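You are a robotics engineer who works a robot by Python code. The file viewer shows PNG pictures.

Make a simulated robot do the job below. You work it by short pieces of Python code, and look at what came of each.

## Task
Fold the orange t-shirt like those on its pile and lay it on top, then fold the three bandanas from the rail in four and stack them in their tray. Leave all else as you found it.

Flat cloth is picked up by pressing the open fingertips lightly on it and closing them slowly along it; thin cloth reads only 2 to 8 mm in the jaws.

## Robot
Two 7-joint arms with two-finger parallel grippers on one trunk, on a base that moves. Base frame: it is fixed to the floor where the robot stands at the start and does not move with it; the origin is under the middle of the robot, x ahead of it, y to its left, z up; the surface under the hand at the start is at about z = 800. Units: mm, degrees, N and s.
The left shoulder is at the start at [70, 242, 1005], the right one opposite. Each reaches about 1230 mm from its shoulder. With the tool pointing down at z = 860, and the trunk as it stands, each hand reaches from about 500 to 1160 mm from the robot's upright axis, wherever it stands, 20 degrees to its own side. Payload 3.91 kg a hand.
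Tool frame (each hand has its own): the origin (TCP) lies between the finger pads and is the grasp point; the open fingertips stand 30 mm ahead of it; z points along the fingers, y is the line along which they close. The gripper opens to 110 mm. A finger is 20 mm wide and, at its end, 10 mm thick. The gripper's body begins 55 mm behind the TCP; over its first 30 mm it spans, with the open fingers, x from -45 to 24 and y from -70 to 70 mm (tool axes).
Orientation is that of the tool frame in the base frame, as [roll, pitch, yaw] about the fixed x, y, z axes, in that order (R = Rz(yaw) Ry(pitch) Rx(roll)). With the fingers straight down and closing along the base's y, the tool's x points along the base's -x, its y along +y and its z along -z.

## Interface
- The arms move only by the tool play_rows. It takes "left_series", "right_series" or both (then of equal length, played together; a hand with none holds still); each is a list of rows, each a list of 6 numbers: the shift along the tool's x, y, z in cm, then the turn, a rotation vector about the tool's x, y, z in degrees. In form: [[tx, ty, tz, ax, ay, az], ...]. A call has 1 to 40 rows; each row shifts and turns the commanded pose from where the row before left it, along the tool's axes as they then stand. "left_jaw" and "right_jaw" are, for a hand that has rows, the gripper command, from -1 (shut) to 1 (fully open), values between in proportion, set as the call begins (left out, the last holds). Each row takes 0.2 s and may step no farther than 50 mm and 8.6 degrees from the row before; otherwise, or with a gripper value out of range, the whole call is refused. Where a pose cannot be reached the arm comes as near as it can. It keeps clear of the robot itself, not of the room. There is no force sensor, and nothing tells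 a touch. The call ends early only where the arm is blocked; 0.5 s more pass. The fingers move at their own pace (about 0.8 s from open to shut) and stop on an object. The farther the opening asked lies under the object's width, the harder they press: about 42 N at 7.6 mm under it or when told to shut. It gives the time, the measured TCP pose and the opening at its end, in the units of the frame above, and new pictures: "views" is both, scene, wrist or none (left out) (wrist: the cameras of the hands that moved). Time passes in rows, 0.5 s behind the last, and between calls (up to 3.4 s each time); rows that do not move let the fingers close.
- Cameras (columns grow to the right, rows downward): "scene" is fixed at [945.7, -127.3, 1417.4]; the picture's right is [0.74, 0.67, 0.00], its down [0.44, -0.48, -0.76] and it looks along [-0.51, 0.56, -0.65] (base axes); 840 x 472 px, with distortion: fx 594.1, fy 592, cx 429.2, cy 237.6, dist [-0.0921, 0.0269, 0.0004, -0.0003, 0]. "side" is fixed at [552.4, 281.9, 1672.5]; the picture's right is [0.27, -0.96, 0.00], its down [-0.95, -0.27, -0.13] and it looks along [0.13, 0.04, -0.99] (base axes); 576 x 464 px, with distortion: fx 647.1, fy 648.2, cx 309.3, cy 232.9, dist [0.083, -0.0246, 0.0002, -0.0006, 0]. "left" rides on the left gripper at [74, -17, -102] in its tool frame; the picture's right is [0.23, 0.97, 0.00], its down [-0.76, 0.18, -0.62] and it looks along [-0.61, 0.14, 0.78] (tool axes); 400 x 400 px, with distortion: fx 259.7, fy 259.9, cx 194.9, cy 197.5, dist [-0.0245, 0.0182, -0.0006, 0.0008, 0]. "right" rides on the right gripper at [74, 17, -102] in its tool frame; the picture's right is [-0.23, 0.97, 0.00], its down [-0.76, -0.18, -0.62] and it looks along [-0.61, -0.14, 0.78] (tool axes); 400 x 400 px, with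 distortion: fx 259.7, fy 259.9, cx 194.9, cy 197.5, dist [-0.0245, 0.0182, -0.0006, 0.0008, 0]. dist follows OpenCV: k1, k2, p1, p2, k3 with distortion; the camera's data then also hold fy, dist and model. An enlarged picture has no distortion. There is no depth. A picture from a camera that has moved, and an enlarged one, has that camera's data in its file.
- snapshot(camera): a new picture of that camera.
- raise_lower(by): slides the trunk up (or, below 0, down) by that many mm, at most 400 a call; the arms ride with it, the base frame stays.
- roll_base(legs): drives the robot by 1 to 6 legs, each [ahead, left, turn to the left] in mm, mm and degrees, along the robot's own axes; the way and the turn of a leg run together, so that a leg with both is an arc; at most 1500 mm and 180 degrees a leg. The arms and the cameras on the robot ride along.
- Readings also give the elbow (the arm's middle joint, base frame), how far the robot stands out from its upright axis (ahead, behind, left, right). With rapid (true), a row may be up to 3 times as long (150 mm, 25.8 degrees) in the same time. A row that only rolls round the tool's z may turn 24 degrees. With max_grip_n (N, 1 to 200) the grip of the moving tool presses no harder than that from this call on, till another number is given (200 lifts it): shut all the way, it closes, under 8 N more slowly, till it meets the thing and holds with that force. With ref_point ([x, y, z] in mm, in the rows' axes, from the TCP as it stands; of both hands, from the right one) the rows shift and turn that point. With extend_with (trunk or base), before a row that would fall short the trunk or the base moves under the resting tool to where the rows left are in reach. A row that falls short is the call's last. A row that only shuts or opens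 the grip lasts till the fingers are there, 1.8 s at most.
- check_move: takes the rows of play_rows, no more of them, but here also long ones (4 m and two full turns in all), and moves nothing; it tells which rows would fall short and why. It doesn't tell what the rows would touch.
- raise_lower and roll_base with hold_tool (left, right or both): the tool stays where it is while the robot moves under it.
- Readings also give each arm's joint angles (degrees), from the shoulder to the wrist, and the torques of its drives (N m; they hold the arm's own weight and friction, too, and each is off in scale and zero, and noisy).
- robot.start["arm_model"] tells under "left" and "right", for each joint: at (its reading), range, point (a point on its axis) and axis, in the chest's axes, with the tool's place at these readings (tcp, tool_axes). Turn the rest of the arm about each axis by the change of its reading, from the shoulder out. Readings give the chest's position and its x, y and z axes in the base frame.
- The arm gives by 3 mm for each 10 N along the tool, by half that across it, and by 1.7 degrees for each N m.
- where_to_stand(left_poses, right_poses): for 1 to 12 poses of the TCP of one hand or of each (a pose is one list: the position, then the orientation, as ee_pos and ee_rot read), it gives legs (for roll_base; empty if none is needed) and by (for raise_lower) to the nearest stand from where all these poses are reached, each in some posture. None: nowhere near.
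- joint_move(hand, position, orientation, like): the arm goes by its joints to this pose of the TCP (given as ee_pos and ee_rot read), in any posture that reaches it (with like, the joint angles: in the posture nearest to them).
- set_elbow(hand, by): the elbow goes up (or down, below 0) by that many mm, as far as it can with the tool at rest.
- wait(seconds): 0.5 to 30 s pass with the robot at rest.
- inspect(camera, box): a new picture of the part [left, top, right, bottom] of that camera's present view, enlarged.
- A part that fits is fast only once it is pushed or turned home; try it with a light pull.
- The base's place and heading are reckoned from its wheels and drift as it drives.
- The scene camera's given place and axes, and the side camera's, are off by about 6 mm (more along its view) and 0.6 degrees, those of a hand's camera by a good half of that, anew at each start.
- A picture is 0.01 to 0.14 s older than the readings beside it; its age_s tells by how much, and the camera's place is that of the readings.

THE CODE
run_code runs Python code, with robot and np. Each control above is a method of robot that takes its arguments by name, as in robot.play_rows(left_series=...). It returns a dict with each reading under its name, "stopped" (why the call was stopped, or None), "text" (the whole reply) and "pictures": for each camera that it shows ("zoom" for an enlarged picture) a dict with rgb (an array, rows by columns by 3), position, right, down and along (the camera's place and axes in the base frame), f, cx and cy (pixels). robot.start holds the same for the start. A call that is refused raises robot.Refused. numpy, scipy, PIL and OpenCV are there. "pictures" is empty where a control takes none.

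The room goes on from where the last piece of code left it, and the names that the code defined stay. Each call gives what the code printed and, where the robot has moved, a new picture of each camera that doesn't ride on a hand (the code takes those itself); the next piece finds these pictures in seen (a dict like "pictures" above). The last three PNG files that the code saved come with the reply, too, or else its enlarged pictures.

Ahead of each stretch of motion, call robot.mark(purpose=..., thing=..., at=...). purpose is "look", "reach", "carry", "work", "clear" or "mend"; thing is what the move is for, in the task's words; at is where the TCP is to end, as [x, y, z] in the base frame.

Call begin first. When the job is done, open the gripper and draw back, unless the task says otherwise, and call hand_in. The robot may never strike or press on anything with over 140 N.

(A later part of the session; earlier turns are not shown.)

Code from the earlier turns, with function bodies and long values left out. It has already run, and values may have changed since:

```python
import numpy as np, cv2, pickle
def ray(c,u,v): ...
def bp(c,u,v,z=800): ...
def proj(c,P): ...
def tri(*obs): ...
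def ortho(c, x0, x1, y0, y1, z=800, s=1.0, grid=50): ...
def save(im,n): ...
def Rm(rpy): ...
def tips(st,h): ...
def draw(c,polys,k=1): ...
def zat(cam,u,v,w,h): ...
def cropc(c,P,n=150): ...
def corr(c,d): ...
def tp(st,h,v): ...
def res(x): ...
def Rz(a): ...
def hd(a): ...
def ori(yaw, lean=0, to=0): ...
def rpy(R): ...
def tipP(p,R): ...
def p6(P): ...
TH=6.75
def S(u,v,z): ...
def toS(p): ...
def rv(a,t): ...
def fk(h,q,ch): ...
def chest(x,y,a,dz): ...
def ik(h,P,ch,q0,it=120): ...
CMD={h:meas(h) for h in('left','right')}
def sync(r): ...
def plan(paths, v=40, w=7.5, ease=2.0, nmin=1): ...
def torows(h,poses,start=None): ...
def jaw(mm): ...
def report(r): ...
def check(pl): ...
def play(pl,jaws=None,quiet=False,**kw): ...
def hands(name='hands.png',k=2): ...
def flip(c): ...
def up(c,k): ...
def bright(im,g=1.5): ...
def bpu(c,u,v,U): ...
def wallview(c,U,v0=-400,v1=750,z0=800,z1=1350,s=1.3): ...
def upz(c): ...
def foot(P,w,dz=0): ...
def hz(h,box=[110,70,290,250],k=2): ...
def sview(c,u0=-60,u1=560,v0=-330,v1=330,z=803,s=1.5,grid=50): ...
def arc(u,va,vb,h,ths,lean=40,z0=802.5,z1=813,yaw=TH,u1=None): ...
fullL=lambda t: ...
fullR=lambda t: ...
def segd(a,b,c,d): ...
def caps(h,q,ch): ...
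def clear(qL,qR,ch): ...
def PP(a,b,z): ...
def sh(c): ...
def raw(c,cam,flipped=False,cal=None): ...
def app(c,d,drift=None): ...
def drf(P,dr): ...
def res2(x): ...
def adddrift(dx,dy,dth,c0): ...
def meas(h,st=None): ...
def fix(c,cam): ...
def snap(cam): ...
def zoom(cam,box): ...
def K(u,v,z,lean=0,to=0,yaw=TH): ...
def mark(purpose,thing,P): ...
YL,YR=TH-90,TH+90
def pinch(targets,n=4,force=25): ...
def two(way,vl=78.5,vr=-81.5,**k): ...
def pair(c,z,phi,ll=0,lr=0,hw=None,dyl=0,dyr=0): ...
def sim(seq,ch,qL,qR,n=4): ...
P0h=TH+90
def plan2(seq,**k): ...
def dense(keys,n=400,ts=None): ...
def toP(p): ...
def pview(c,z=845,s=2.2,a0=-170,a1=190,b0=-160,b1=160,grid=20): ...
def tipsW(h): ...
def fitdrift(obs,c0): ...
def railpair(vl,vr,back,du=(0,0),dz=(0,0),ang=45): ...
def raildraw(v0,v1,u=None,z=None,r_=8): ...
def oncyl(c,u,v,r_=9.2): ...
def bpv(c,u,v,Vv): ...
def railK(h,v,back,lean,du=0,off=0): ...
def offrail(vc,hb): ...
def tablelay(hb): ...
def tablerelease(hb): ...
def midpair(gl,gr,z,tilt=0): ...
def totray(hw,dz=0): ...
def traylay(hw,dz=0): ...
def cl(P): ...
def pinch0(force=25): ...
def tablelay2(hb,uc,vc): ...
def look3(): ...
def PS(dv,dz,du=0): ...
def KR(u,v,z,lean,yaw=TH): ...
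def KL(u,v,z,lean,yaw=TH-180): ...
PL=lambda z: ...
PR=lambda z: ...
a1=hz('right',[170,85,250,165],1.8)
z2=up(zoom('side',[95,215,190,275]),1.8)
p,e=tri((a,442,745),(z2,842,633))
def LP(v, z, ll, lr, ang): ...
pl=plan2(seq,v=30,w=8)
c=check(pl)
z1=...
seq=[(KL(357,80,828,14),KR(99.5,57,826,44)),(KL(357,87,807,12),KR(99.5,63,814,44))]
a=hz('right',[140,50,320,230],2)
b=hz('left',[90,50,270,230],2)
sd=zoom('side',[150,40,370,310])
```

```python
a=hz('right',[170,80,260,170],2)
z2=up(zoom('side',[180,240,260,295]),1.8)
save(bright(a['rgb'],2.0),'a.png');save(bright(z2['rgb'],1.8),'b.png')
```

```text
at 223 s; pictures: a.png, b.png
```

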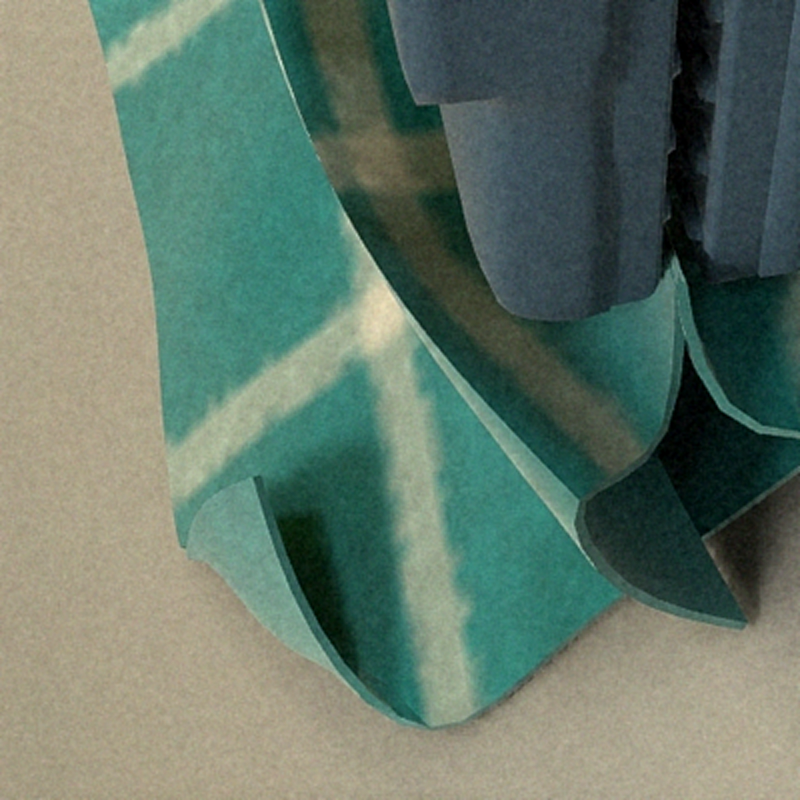

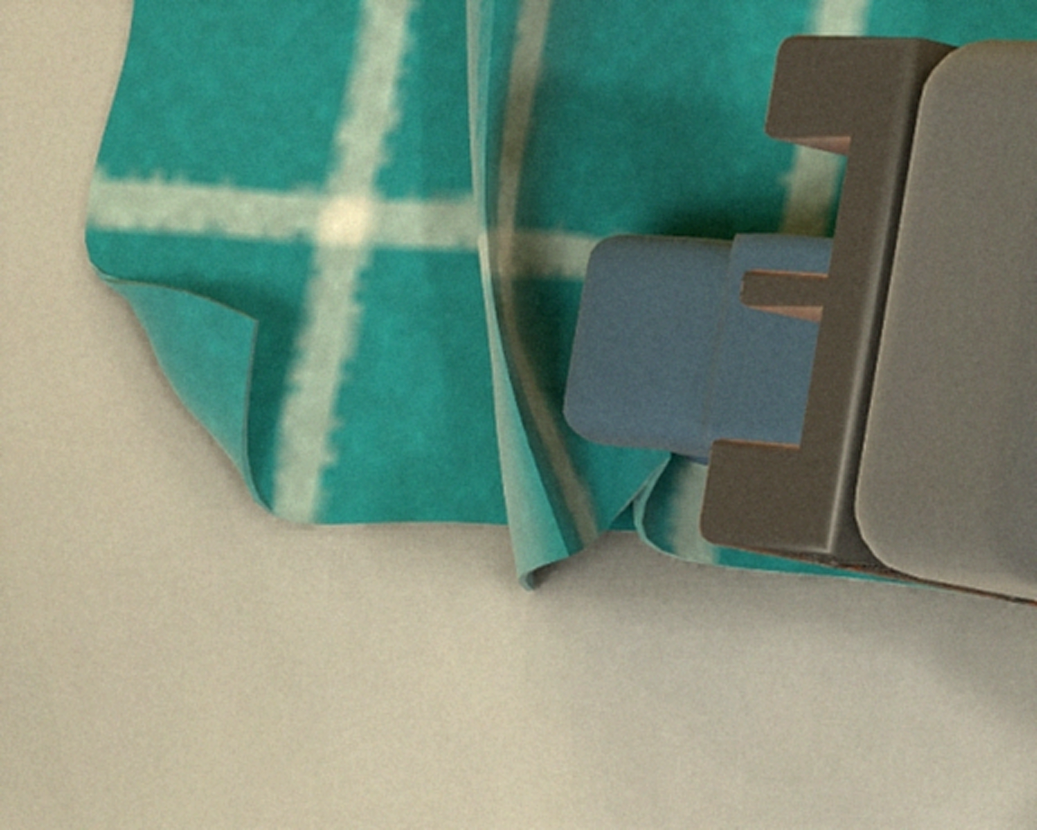

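```python
play(plan({'right':[KR(99.5,46,812.6,44)]},v=6,ease=1))
a=hz('right',[170,80,270,180],2)
z2=up(zoom('side',[180,240,260,295]),1.8)
save(bright(a['rgb'],2.0),'a.png');save(bright(z2['rgb'],1.8),'b.png')
```

```text
t 224.0 stopped None
  left tip [845.7 457.8 807.1] err [ 0.8 -0.6  0.1] 0.4 w 2.0 q [  75.    1. -109.   74.   73.  -78. -123.] elb [501.0, 734.0, 1224.0]
  right tip [595.1 386.5 811.3] err [ 1.2 -0.7 -1.3] 0.3 w 1.6 q [ 34.  61. -80. 126.  41. -31.  94.] elb [664.0, -230.0, 1131.0]
at 224 s; pictures: scene, side, a.png, b.png
```

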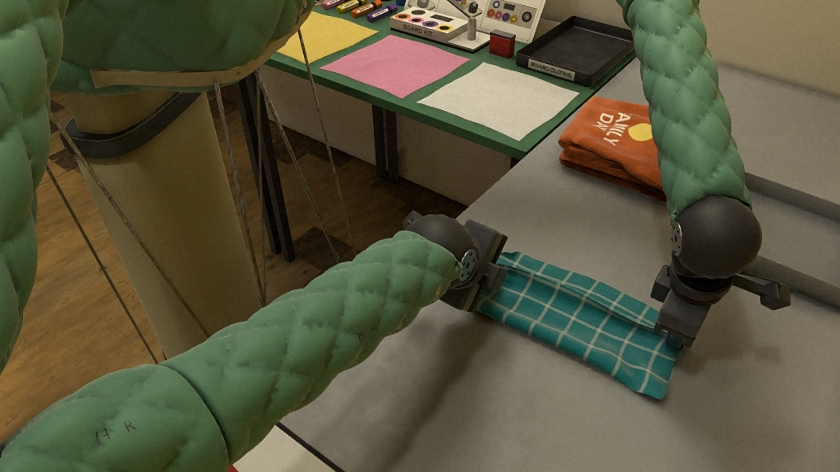

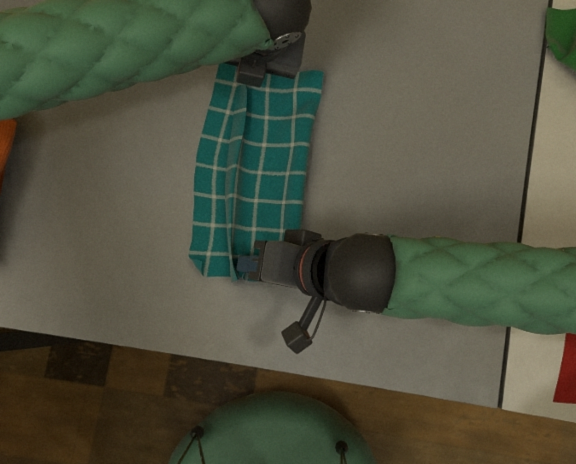

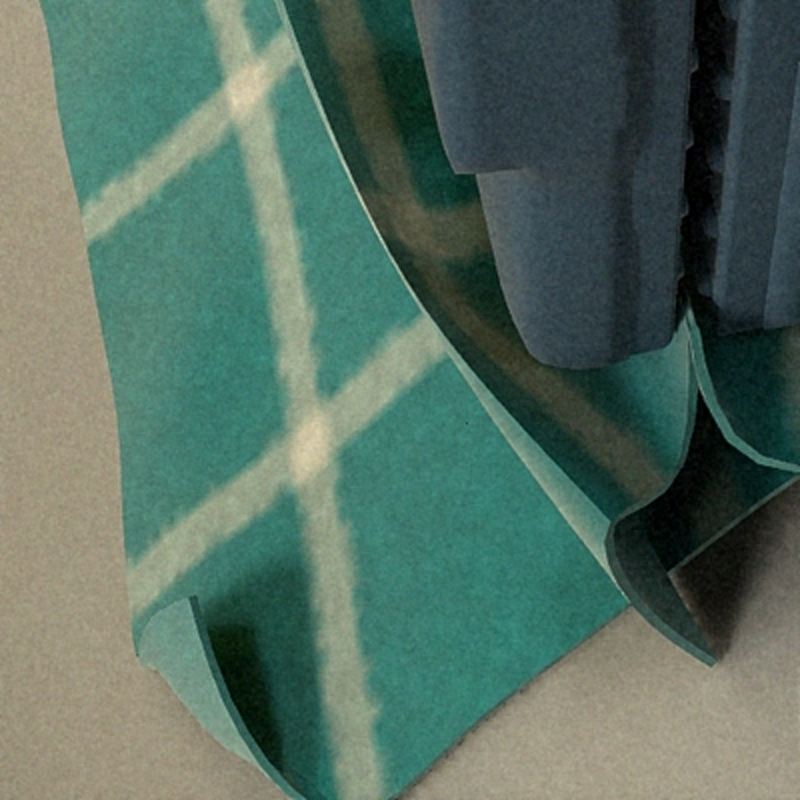

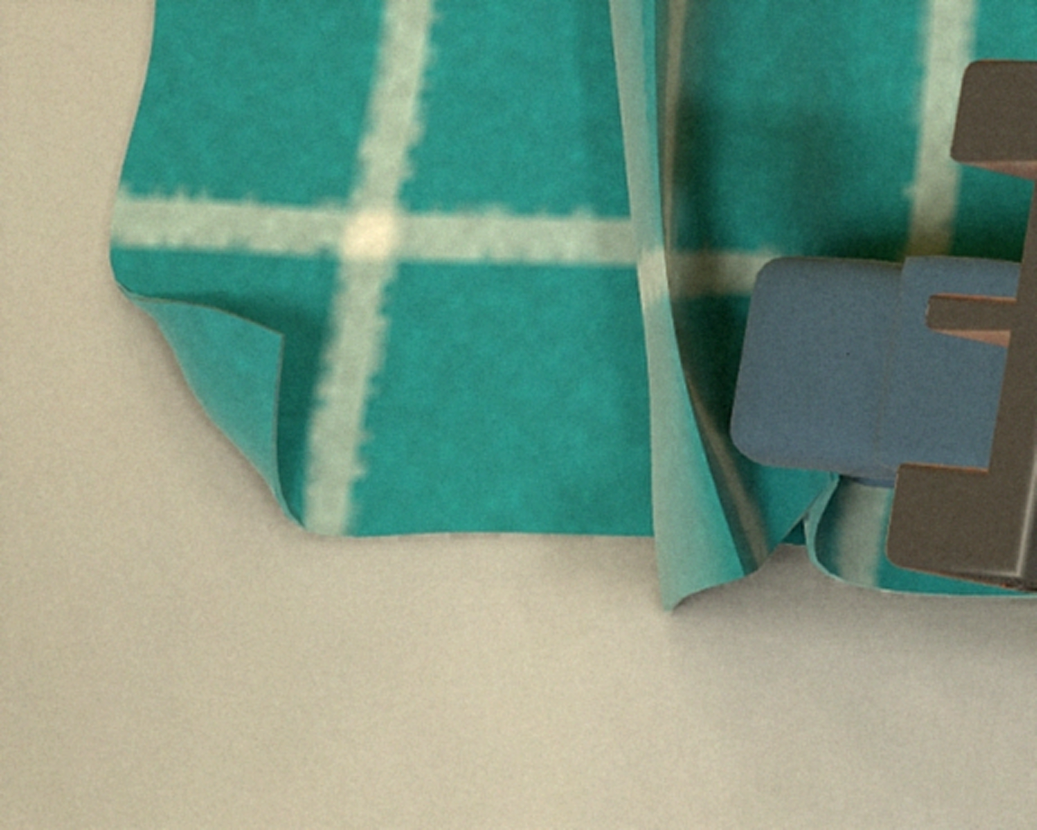

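```python
play(plan({'right':[KR(99.5,41,809,26),KR(99.5,33,805.2,2)]},v=5,w=7,ease=1))
a=hz('right',[170,80,290,200],2)
z2=up(zoom('side',[180,240,260,295]),1.8)
save(bright(a['rgb'],2.0),'a.png');save(bright(z2['rgb'],1.8),'b.png')
```

```text
t 226.8 stopped None
  left tip [845.6 457.8 807.1] err [ 0.7 -0.6  0.1] 0.4 w 2.0 q [  75.    1. -109.   74.   73.  -78. -123.] elb [501.0, 734.0, 1224.0]
  right tip [596.9 373.1 804. ] err [ 1.3 -1.3 -1.2] 0.1 w 1.6 q [ 47.  48. -87. 125.  49. -82. 102.] elb [725.0, -104.0, 1109.0]
at 227 s; pictures: scene, side, a.png, b.png
```

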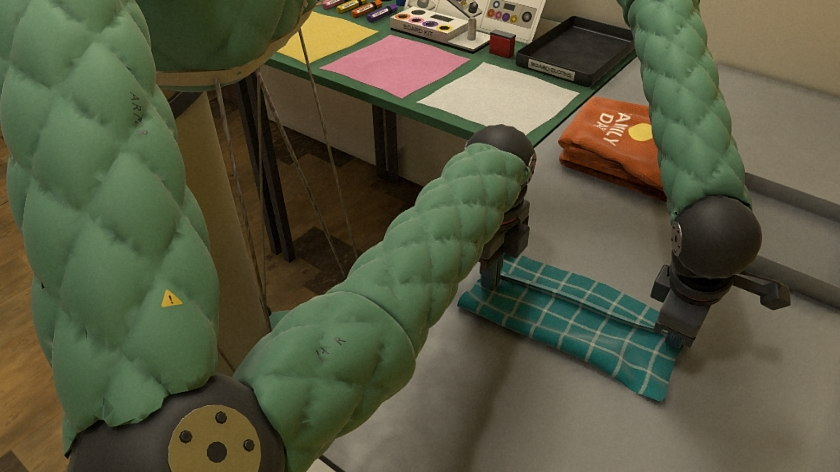

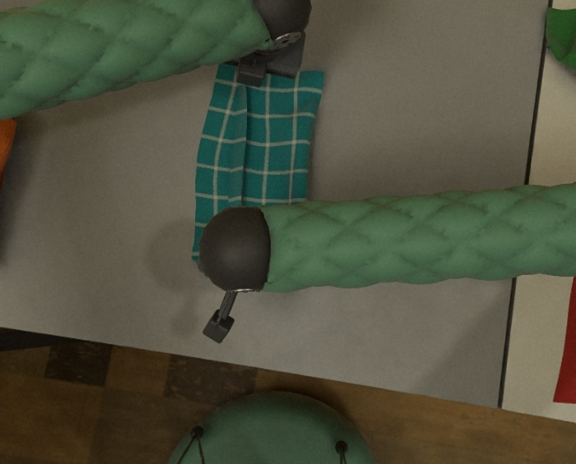

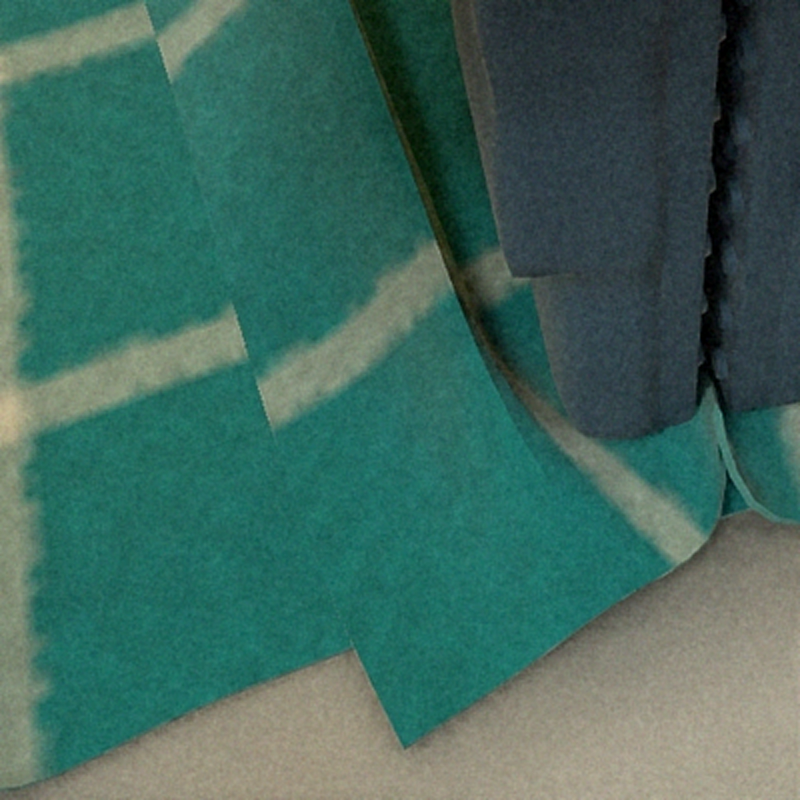

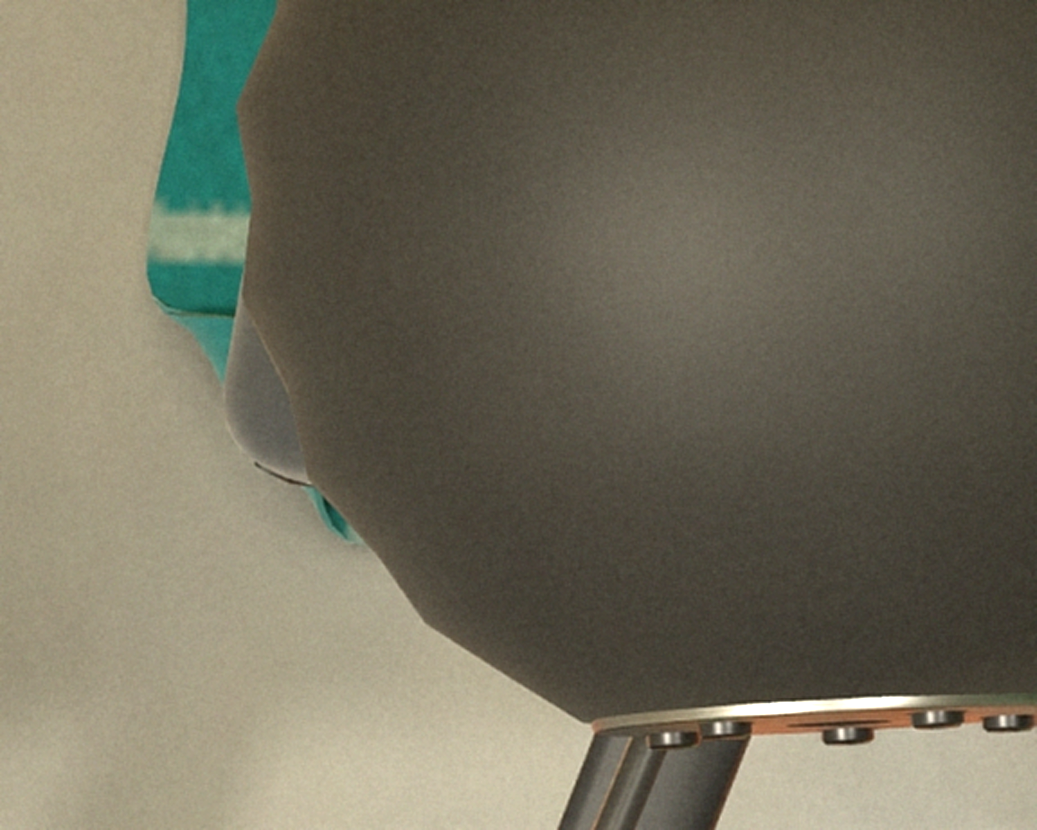

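```python
play(plan2([(KL(357,87,805,6),KR(99.5,52,805.5,1)),(KL(357,87,801.2,0),KR(99.5,61,802.4,0))],v=10,w=8,ease=1),quiet=True)
seq=[(CMD['left'],CMD['right'])]*2+[(KL(357,93,801.4,0),KR(99.5,67,802.6,0)),(KL(357,99,801.4,0),KR(99.5,73,802.6,0)),(KL(357,100,808,0),KR(99.5,74,809,0))]
fin=midpair((227,128),(227,0),850)
pl0={'left':[a for a,b in seq],'right':[b for a,b in seq]}
keep=dict(CMD);CMD['left'],CMD['right']=seq[-1]
pl1=plan2([(KL(355,104,835,0,TH-178),KR(101,70,836,0,TH+2)),pair(S(228,72,0),865,TH+45,0,0,hw=105),pair(S(227,64,0),865,TH+88,0,0,hw=85)],v=35,w=8.3,ease=1)
CMD.update(keep)
pl={h:pl0[h]+pl1[h] for h in pl0}
c=check(pl)
if 'every row' in c['text']:
    mark('clear','teal bandana',pl['left'][-1])
    play(pl,{'left':27,'right':27})
    a=hz('right',[20,0,380,300],2);b=hz('left',[20,0,380,300],2)
    save(bright(np.hstack([b['rgb'],a['rgb']]),1.8),'a.png')
    sd=zoom('side',[150,40,370,310]);save(bright(sview(sd,50,400,-70,170,802,3,20),1.6),'b.png')
    z1=up(zoom('scene',[440,220,720,420]),1.6);save(bright(z1['rgb'],1.8),'c.png')
```

```text
18 rows: every row is in reach
t 233.1 stopped None
  left tip [712.6 504.5 864.6] err [ 1.1 -0.4 -0.4] 0.1 w 26.9 q [ 72.  21. -99. 101.  69. -78. -31.] elb [379.0, 878.0, 1202.0]
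  right tip [726.4 334.5 863.4] err [ 0.7 -1.  -1.6] 0.3 w 26.5 q [ 65.  56. -95. 121.  63. -76.   4.] elb [763.0, -138.0, 1228.0]
at 233 s; pictures: scene, side, a.png, b.png, c.png
```

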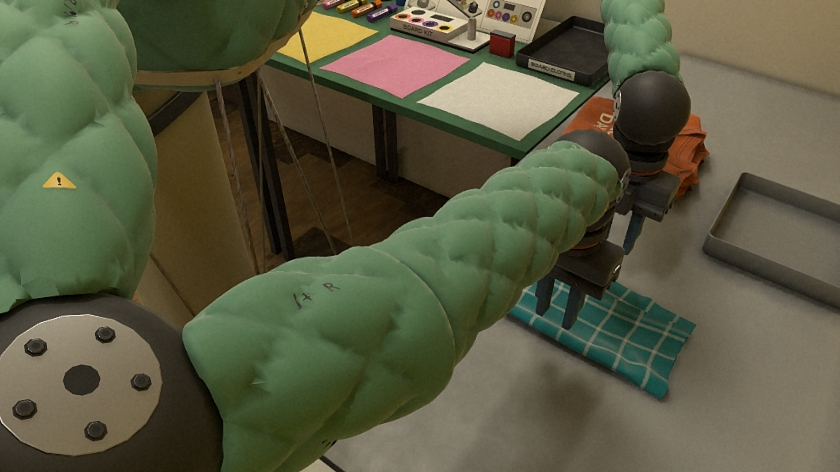

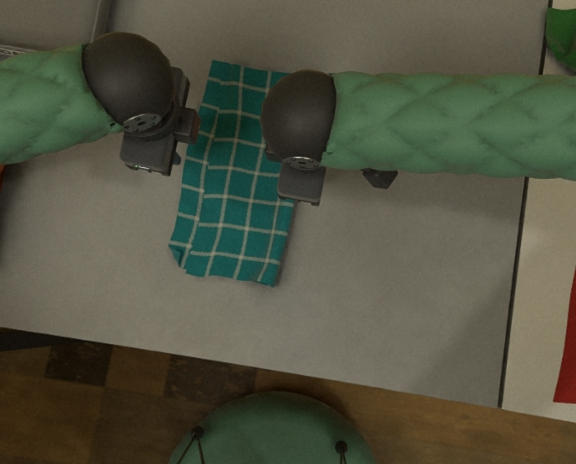

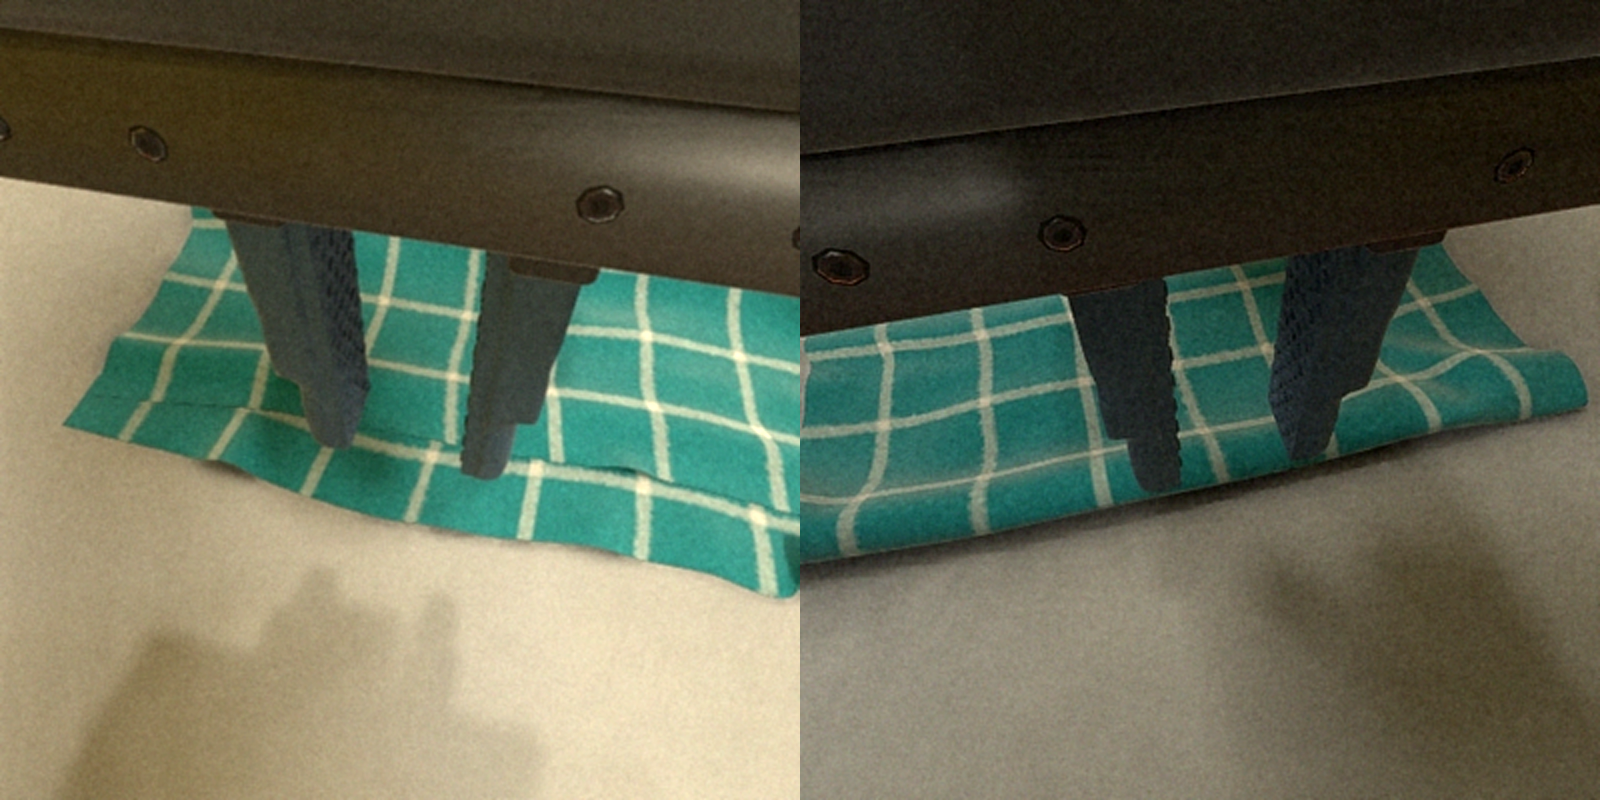

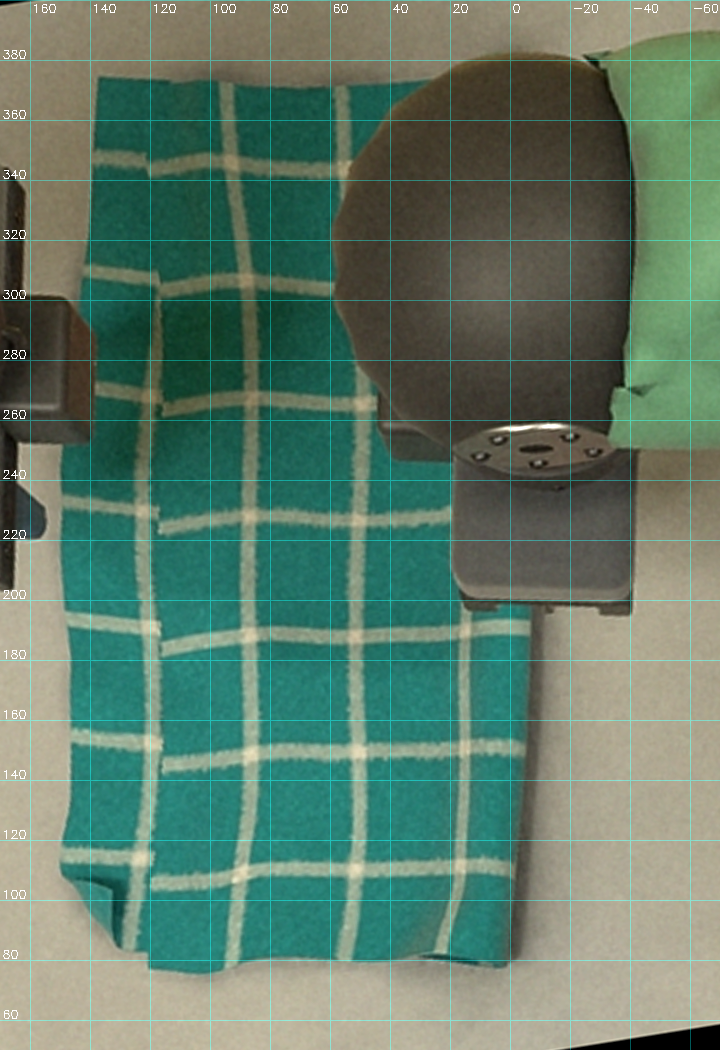

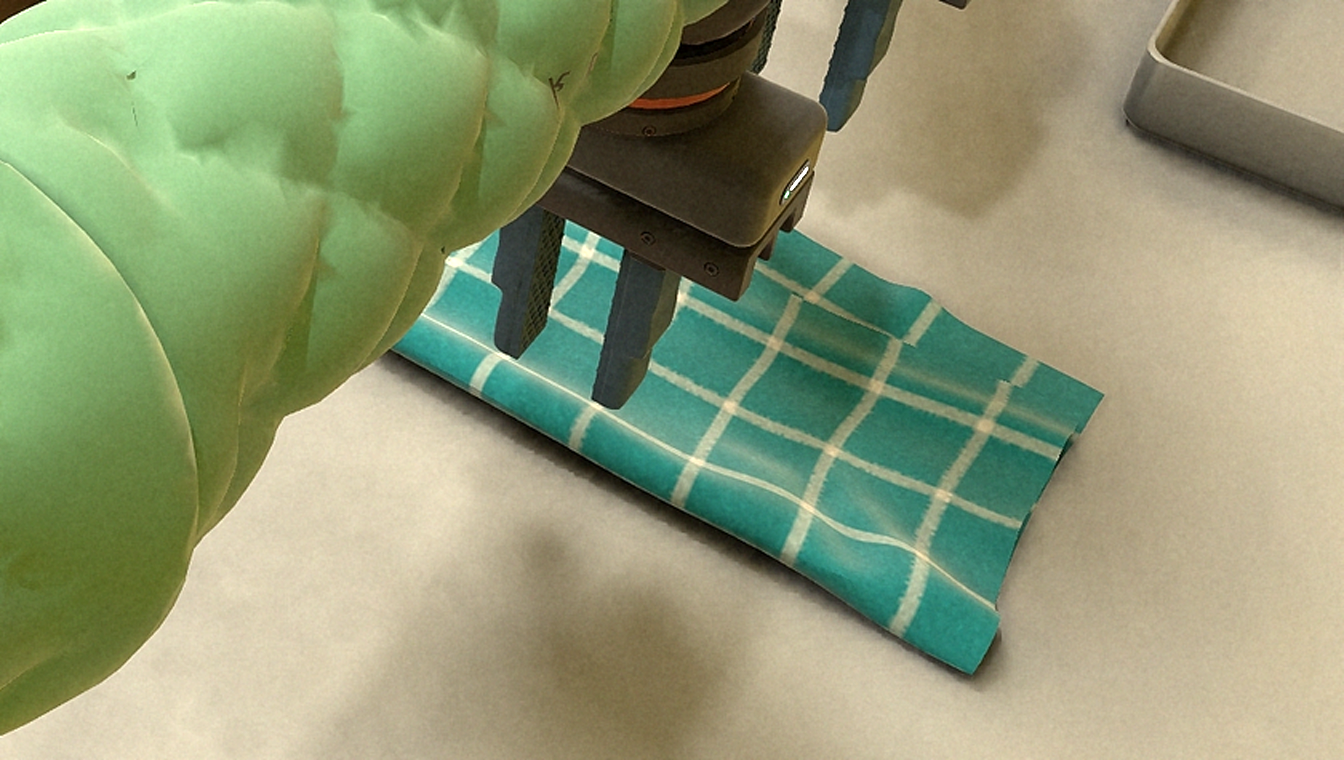

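```python
def ML(u,v,z,lean=0,dy=0): return K(u,v,z,lean,P0h,YL+dy)
def MR(u,v,z,lean=0,dy=0): return K(u,v,z,lean,P0h+180,YR+dy)
seq=[(ML(227,136,830,18,0),MR(227,60,838,24)),(ML(227,133.6,809,20,0),MR(227,74,813,28)),(ML(227,133.6,802.6,20,0),MR(227,74,806.6,28))]
pl=plan2(seq,v=22,w=8,ease=1.5)
c=check(plan2(seq+[(ML(227,133.6,802.6,20,0),MR(227,95,806.6,28))],v=22,w=8,ease=1.5))
if 'every row' in c['text']:
    mark('mend','teal bandana',seq[-1][0])
    play(pl,{'left':96,'right':96})
    a=hz('right',[0,20,400,260],2);b=hz('left',[0,20,400,260],2)
    save(bright(np.hstack([b['rgb'],a['rgb']]),1.8),'a.png')
```

```text
8 rows: every row is in reach
t 235.0 stopped None
  left tip [711.6 488.7 804.3] err [ 1.3 -0.5  1.7] 0.1 w 95.9 q [ 62.  25. -94.  97.  76. -63. -42.] elb [324.0, 888.0, 1136.0]
  right tip [717.6 429.1 806.3] err [ 0.3 -0.9 -0.3] 0.2 w 96.3 q [ 55.  54. -91. 114.  58. -45.  -2.] elb [742.0, -138.0, 1172.0]
at 235 s; pictures: scene, side, a.png
```

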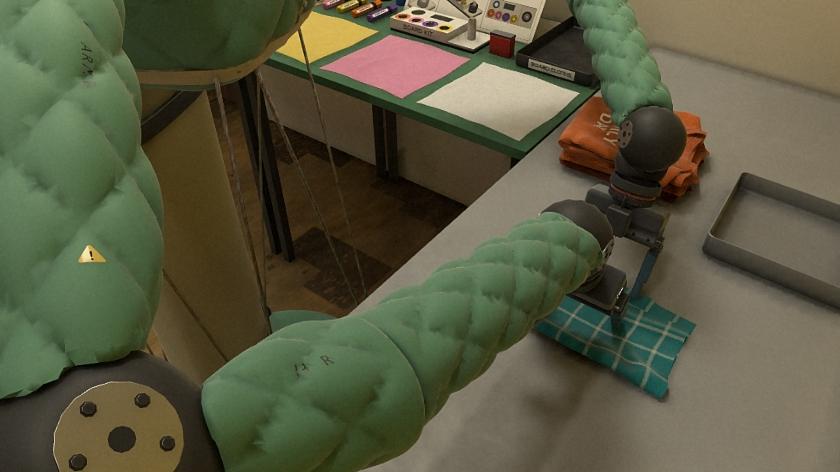

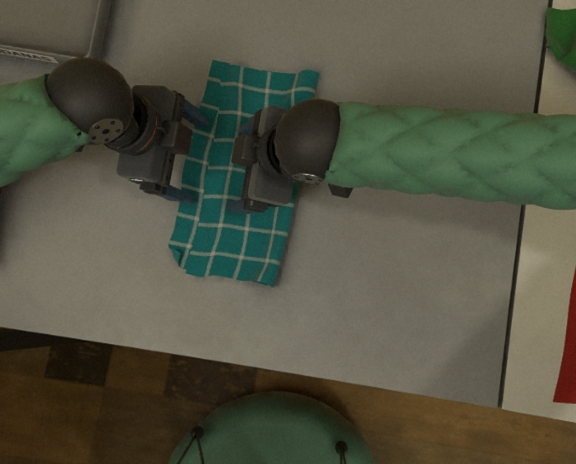

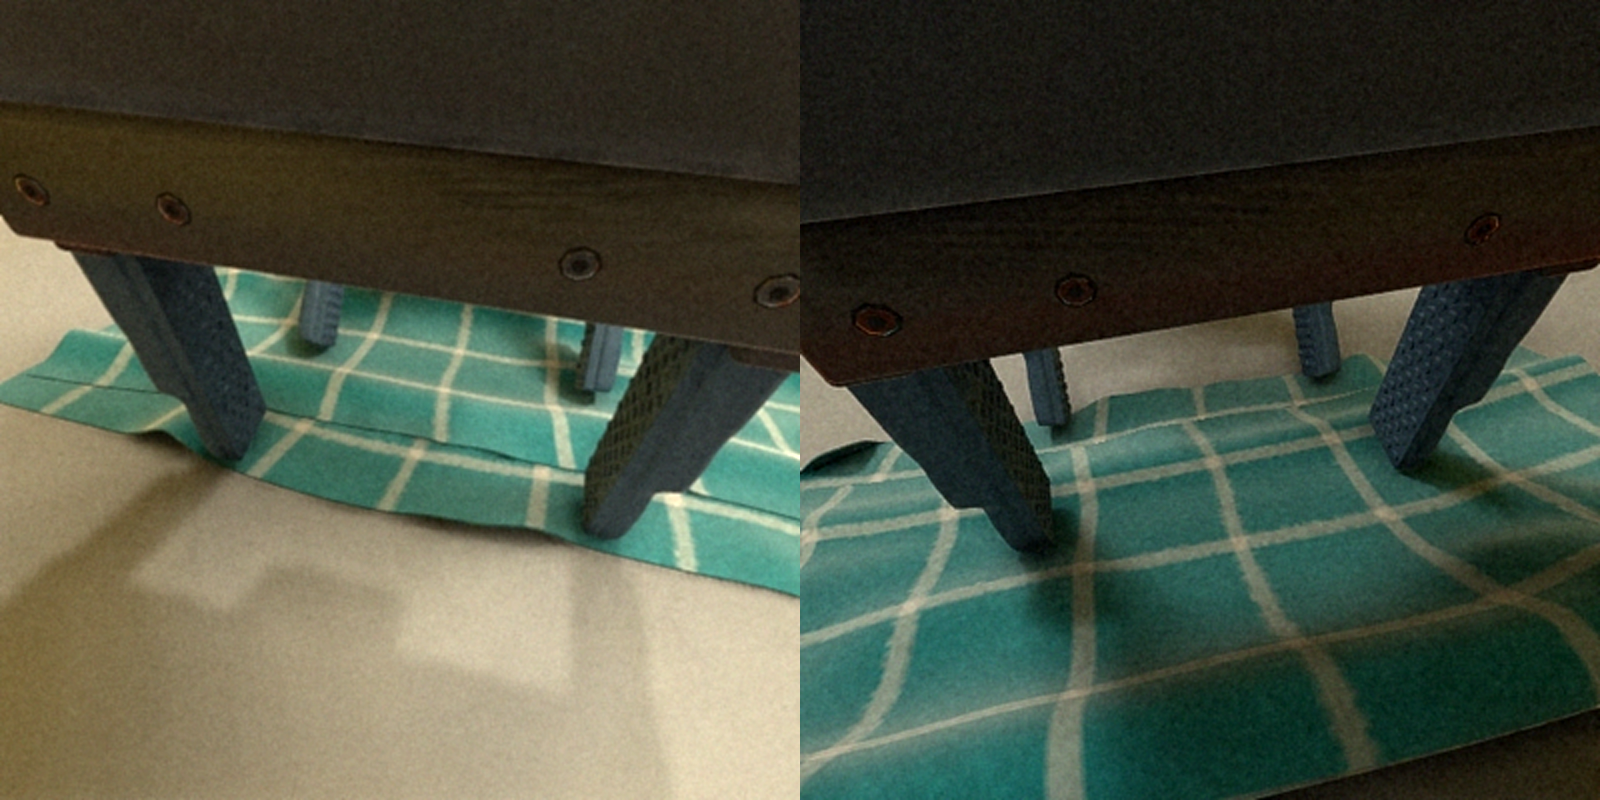

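```python
play(plan({'right':[MR(227,95,806.8,28)]},v=6,ease=1))
a=hz('right',[0,20,400,260],2);b=hz('left',[0,20,400,260],2)
save(bright(np.hstack([b['rgb'],a['rgb']]),1.8),'a.png')
sd=zoom('side',[150,40,370,310]);save(bright(sview(sd,50,400,-70,170,802,3,20),1.6),'b.png')
```

```text
t 236.3 stopped None
  left tip [712.  488.8 804.3] err [ 1.7 -0.5  1.7] 0.1 w 95.9 q [ 62.  25. -94.  97.  76. -63. -42.] elb [324.0, 888.0, 1136.0]
  right tip [716.  449.5 806.3] err [ 1.2 -1.4 -0.5] 0.2 w 96.3 q [ 55.  52. -90. 113.  58. -46.  -1.] elb [747.0, -121.0, 1164.0]
at 236 s; pictures: scene, side, a.png, b.png
```

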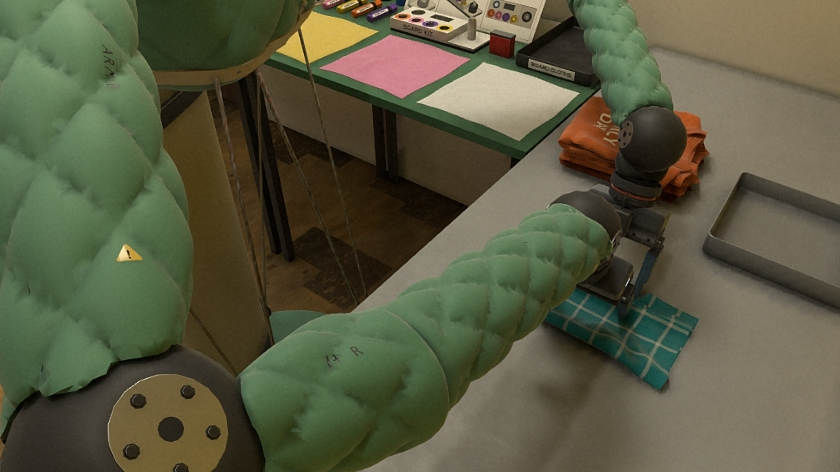

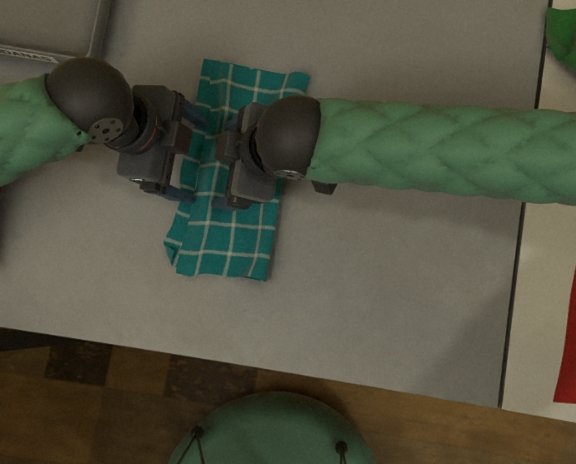

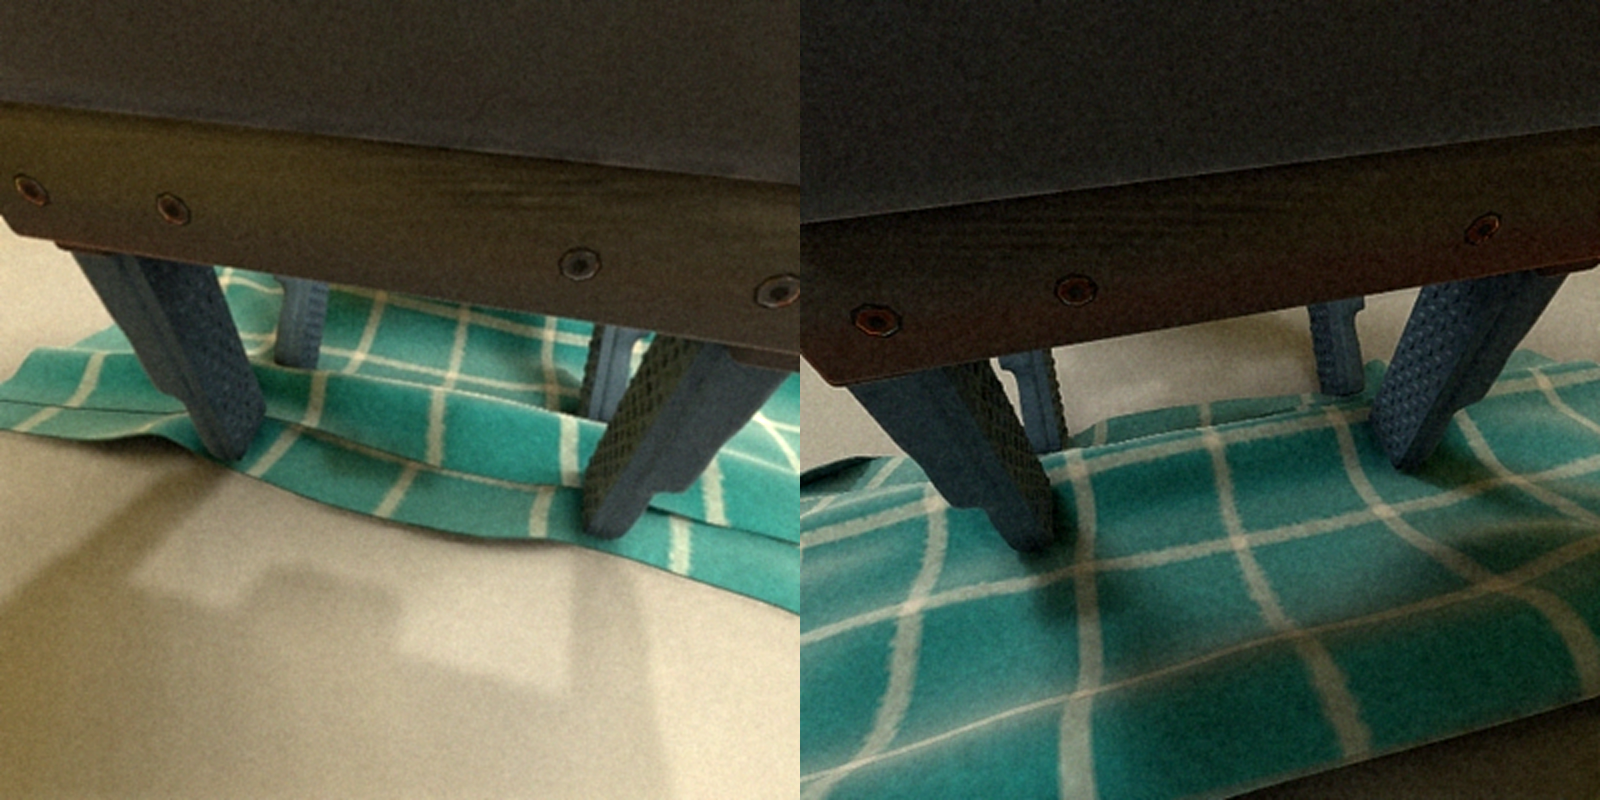

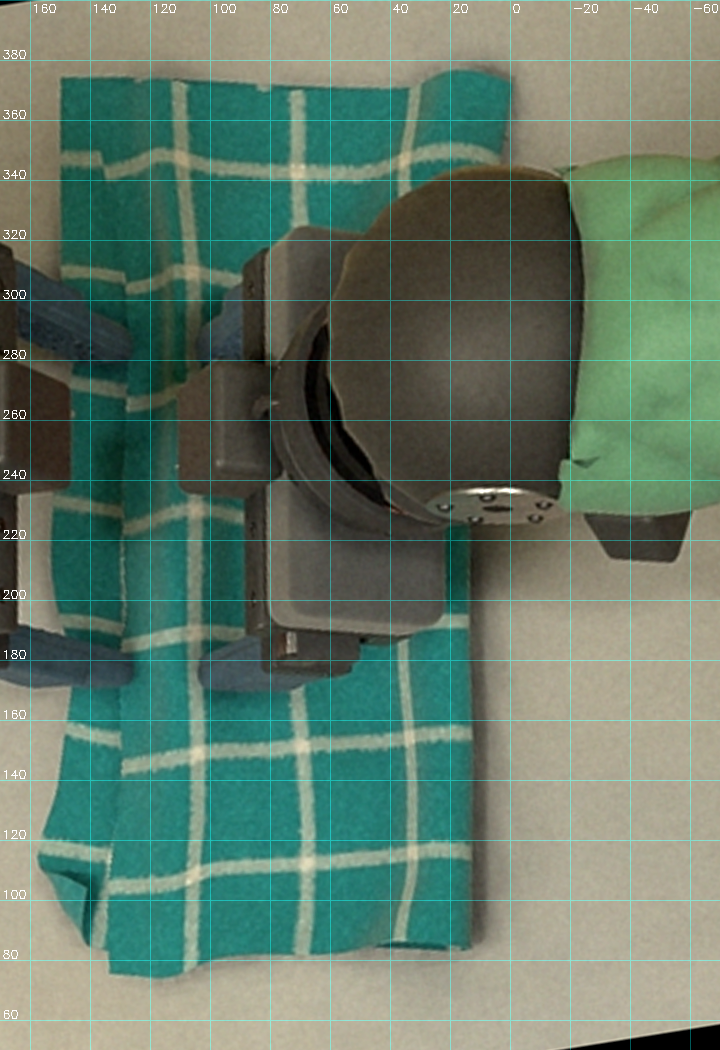

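```python
seq=[(ML(229,136,822,18),MR(225,88,824,26)),(ML(285,132,842,9),MR(165,90,842,14)),(ML(345,118,832,0),MR(105,112,832,0))]
pl=plan2(seq,v=30,w=8,ease=1.5)
c=check(pl)
if 'every row' in c['text']:
    mark('mend','teal bandana',seq[-1][0])
    play(pl,{'left':26,'right':26})
    a=hz('right',[90,20,350,280],2);b=hz('left',[50,20,310,280],2)
    save(bright(np.hstack([draw(b,foot(ML(345,118,803),26)),draw(a,foot(MR(105,112,803),26))]),1.8),'a.png')
    sd=zoom('side',[150,40,370,310]);save(bright(sview(sd,50,400,-70,170,802,3,20),1.6),'b.png')
```

```text
7 rows: every row is in reach
t 238.2 stopped None
  left tip [830.1 487.2 832. ] err [ 0.8 -0.5 -0. ] 0.2 w 48.0 q [ 71.  10. -98.  81.  72. -76. -39.] elb [445.0, 802.0, 1190.0]
  right tip [591.8 452.1 830.5] err [-0.  -1.4 -1.5] 0.2 w 48.4 q [ 60.  39. -96. 121.  56. -82.  20.] elb [775.0, 3.9, 1149.0]
at 239 s; pictures: scene, side, a.png, b.png
```

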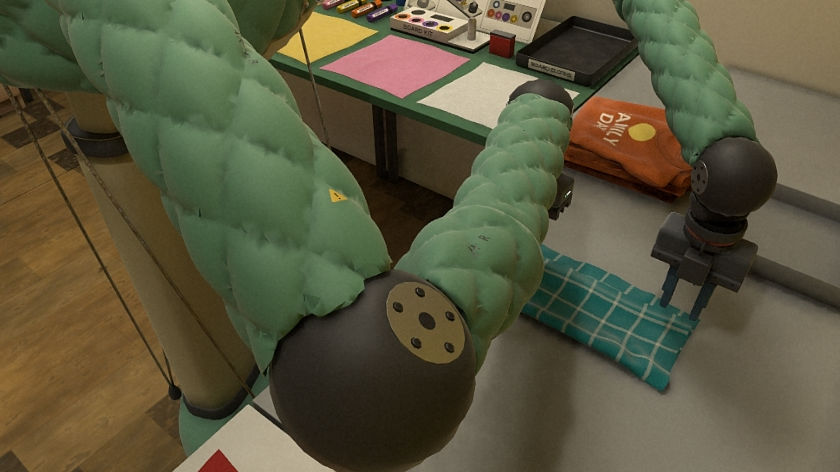

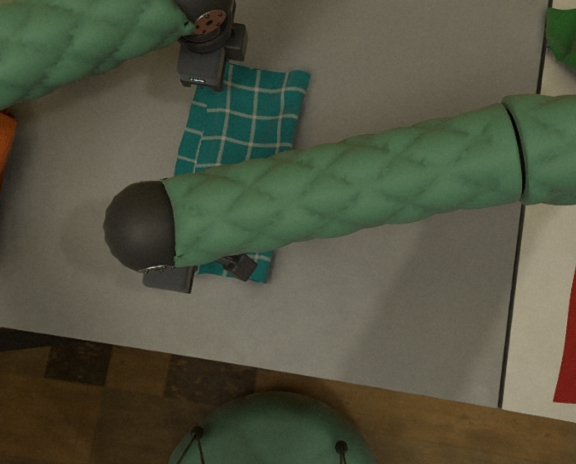

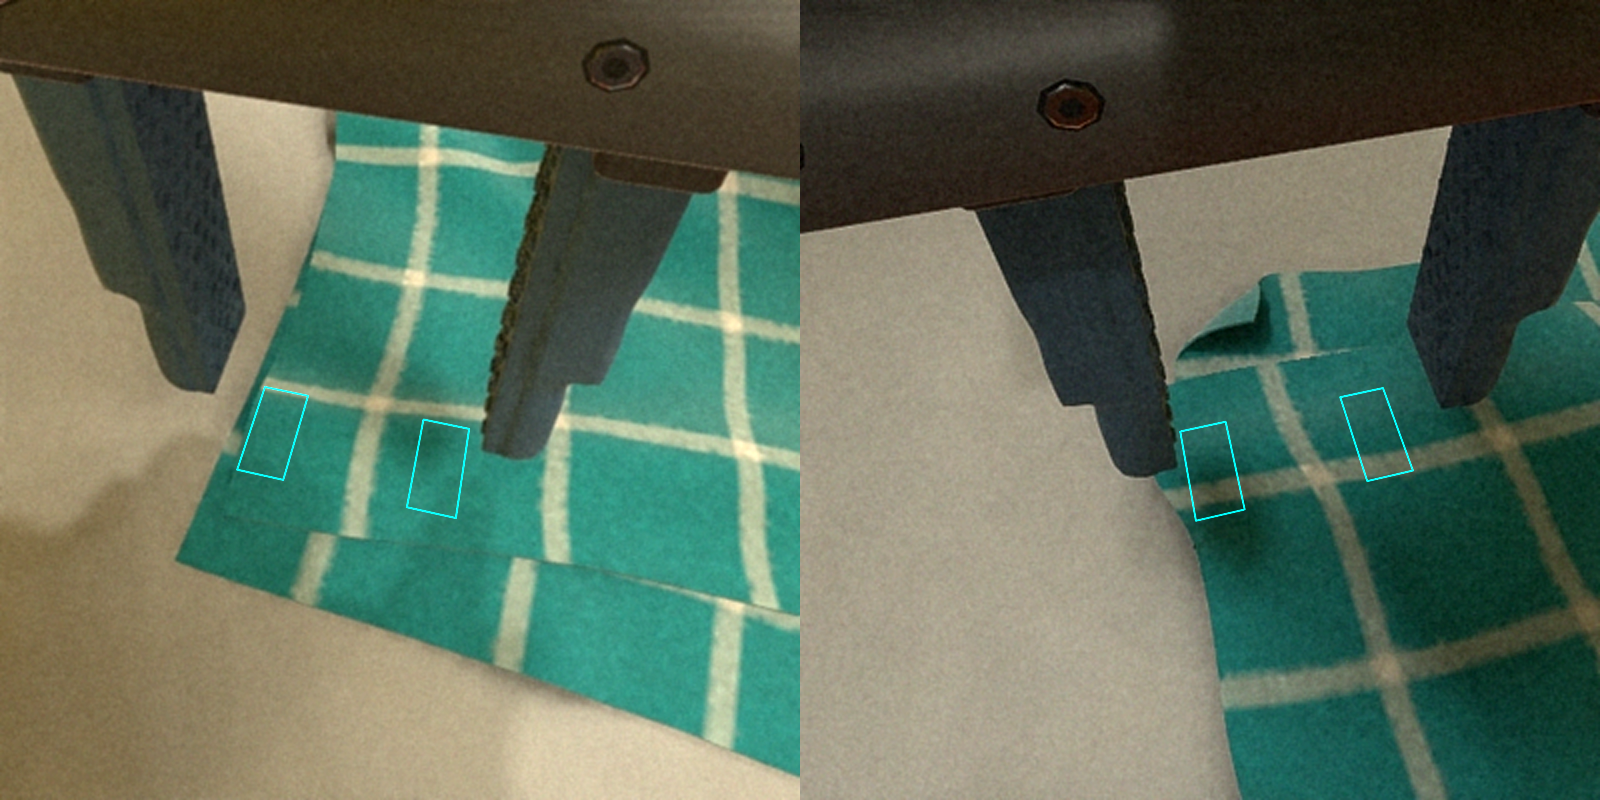

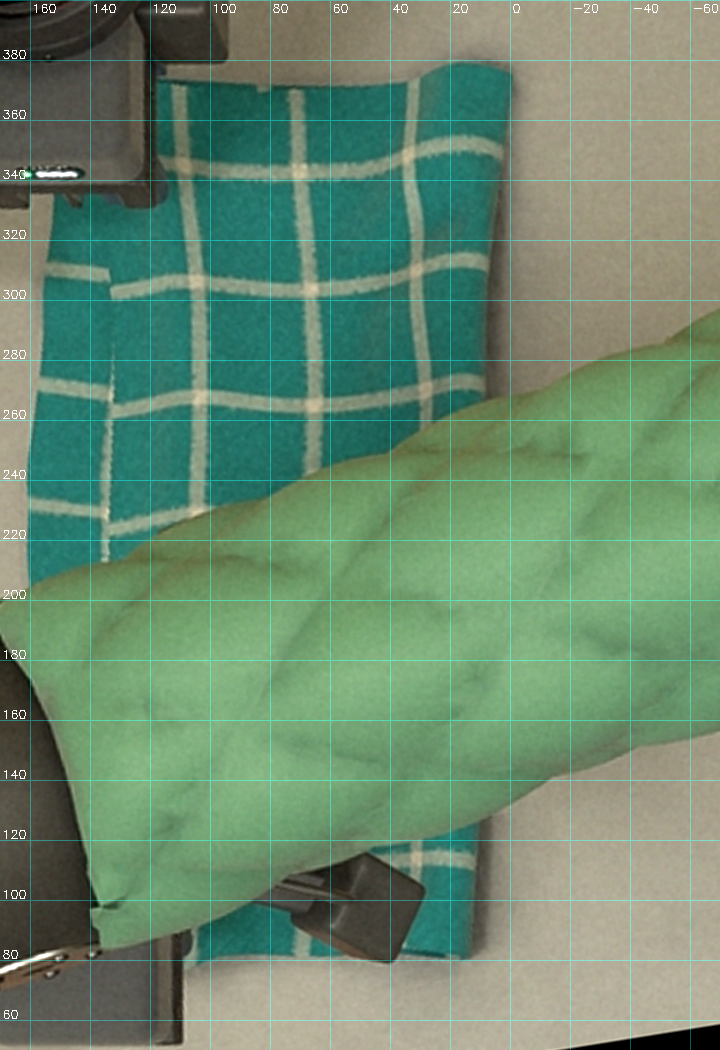

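```python
play(plan2([(ML(344.5,119,815),MR(106,115,817)),(ML(344.5,119.5,806),MR(106,115.5,809))],v=10,ease=1),{'left':26,'right':26},max_grip_n=40)
a=hz('right',[100,50,310,260],2);b=hz('left',[90,50,300,260],2)
save(bright(np.hstack([draw(b,foot(ML(344.5,119.5,802),26)),draw(a,foot(MR(106,115.5,802),26))]),1.8),'a.png')
```

```text
t 240.1 stopped None
  left tip [829.8 489.5 805.4] err [ 1.3  0.4 -0.6] 0.3 w 26.1 q [ 69.  10. -98.  79.  71. -75. -40.] elb [443.0, 795.0, 1175.0]
  right tip [593.6 455.7 807.1] err [ 1.5 -1.4 -1.9] 0.3 w 26.1 q [ 60.  38. -98. 119.  55. -80.  19.] elb [772.0, 9.0, 1141.0]
at 240 s; pictures: scene, side, a.png
```

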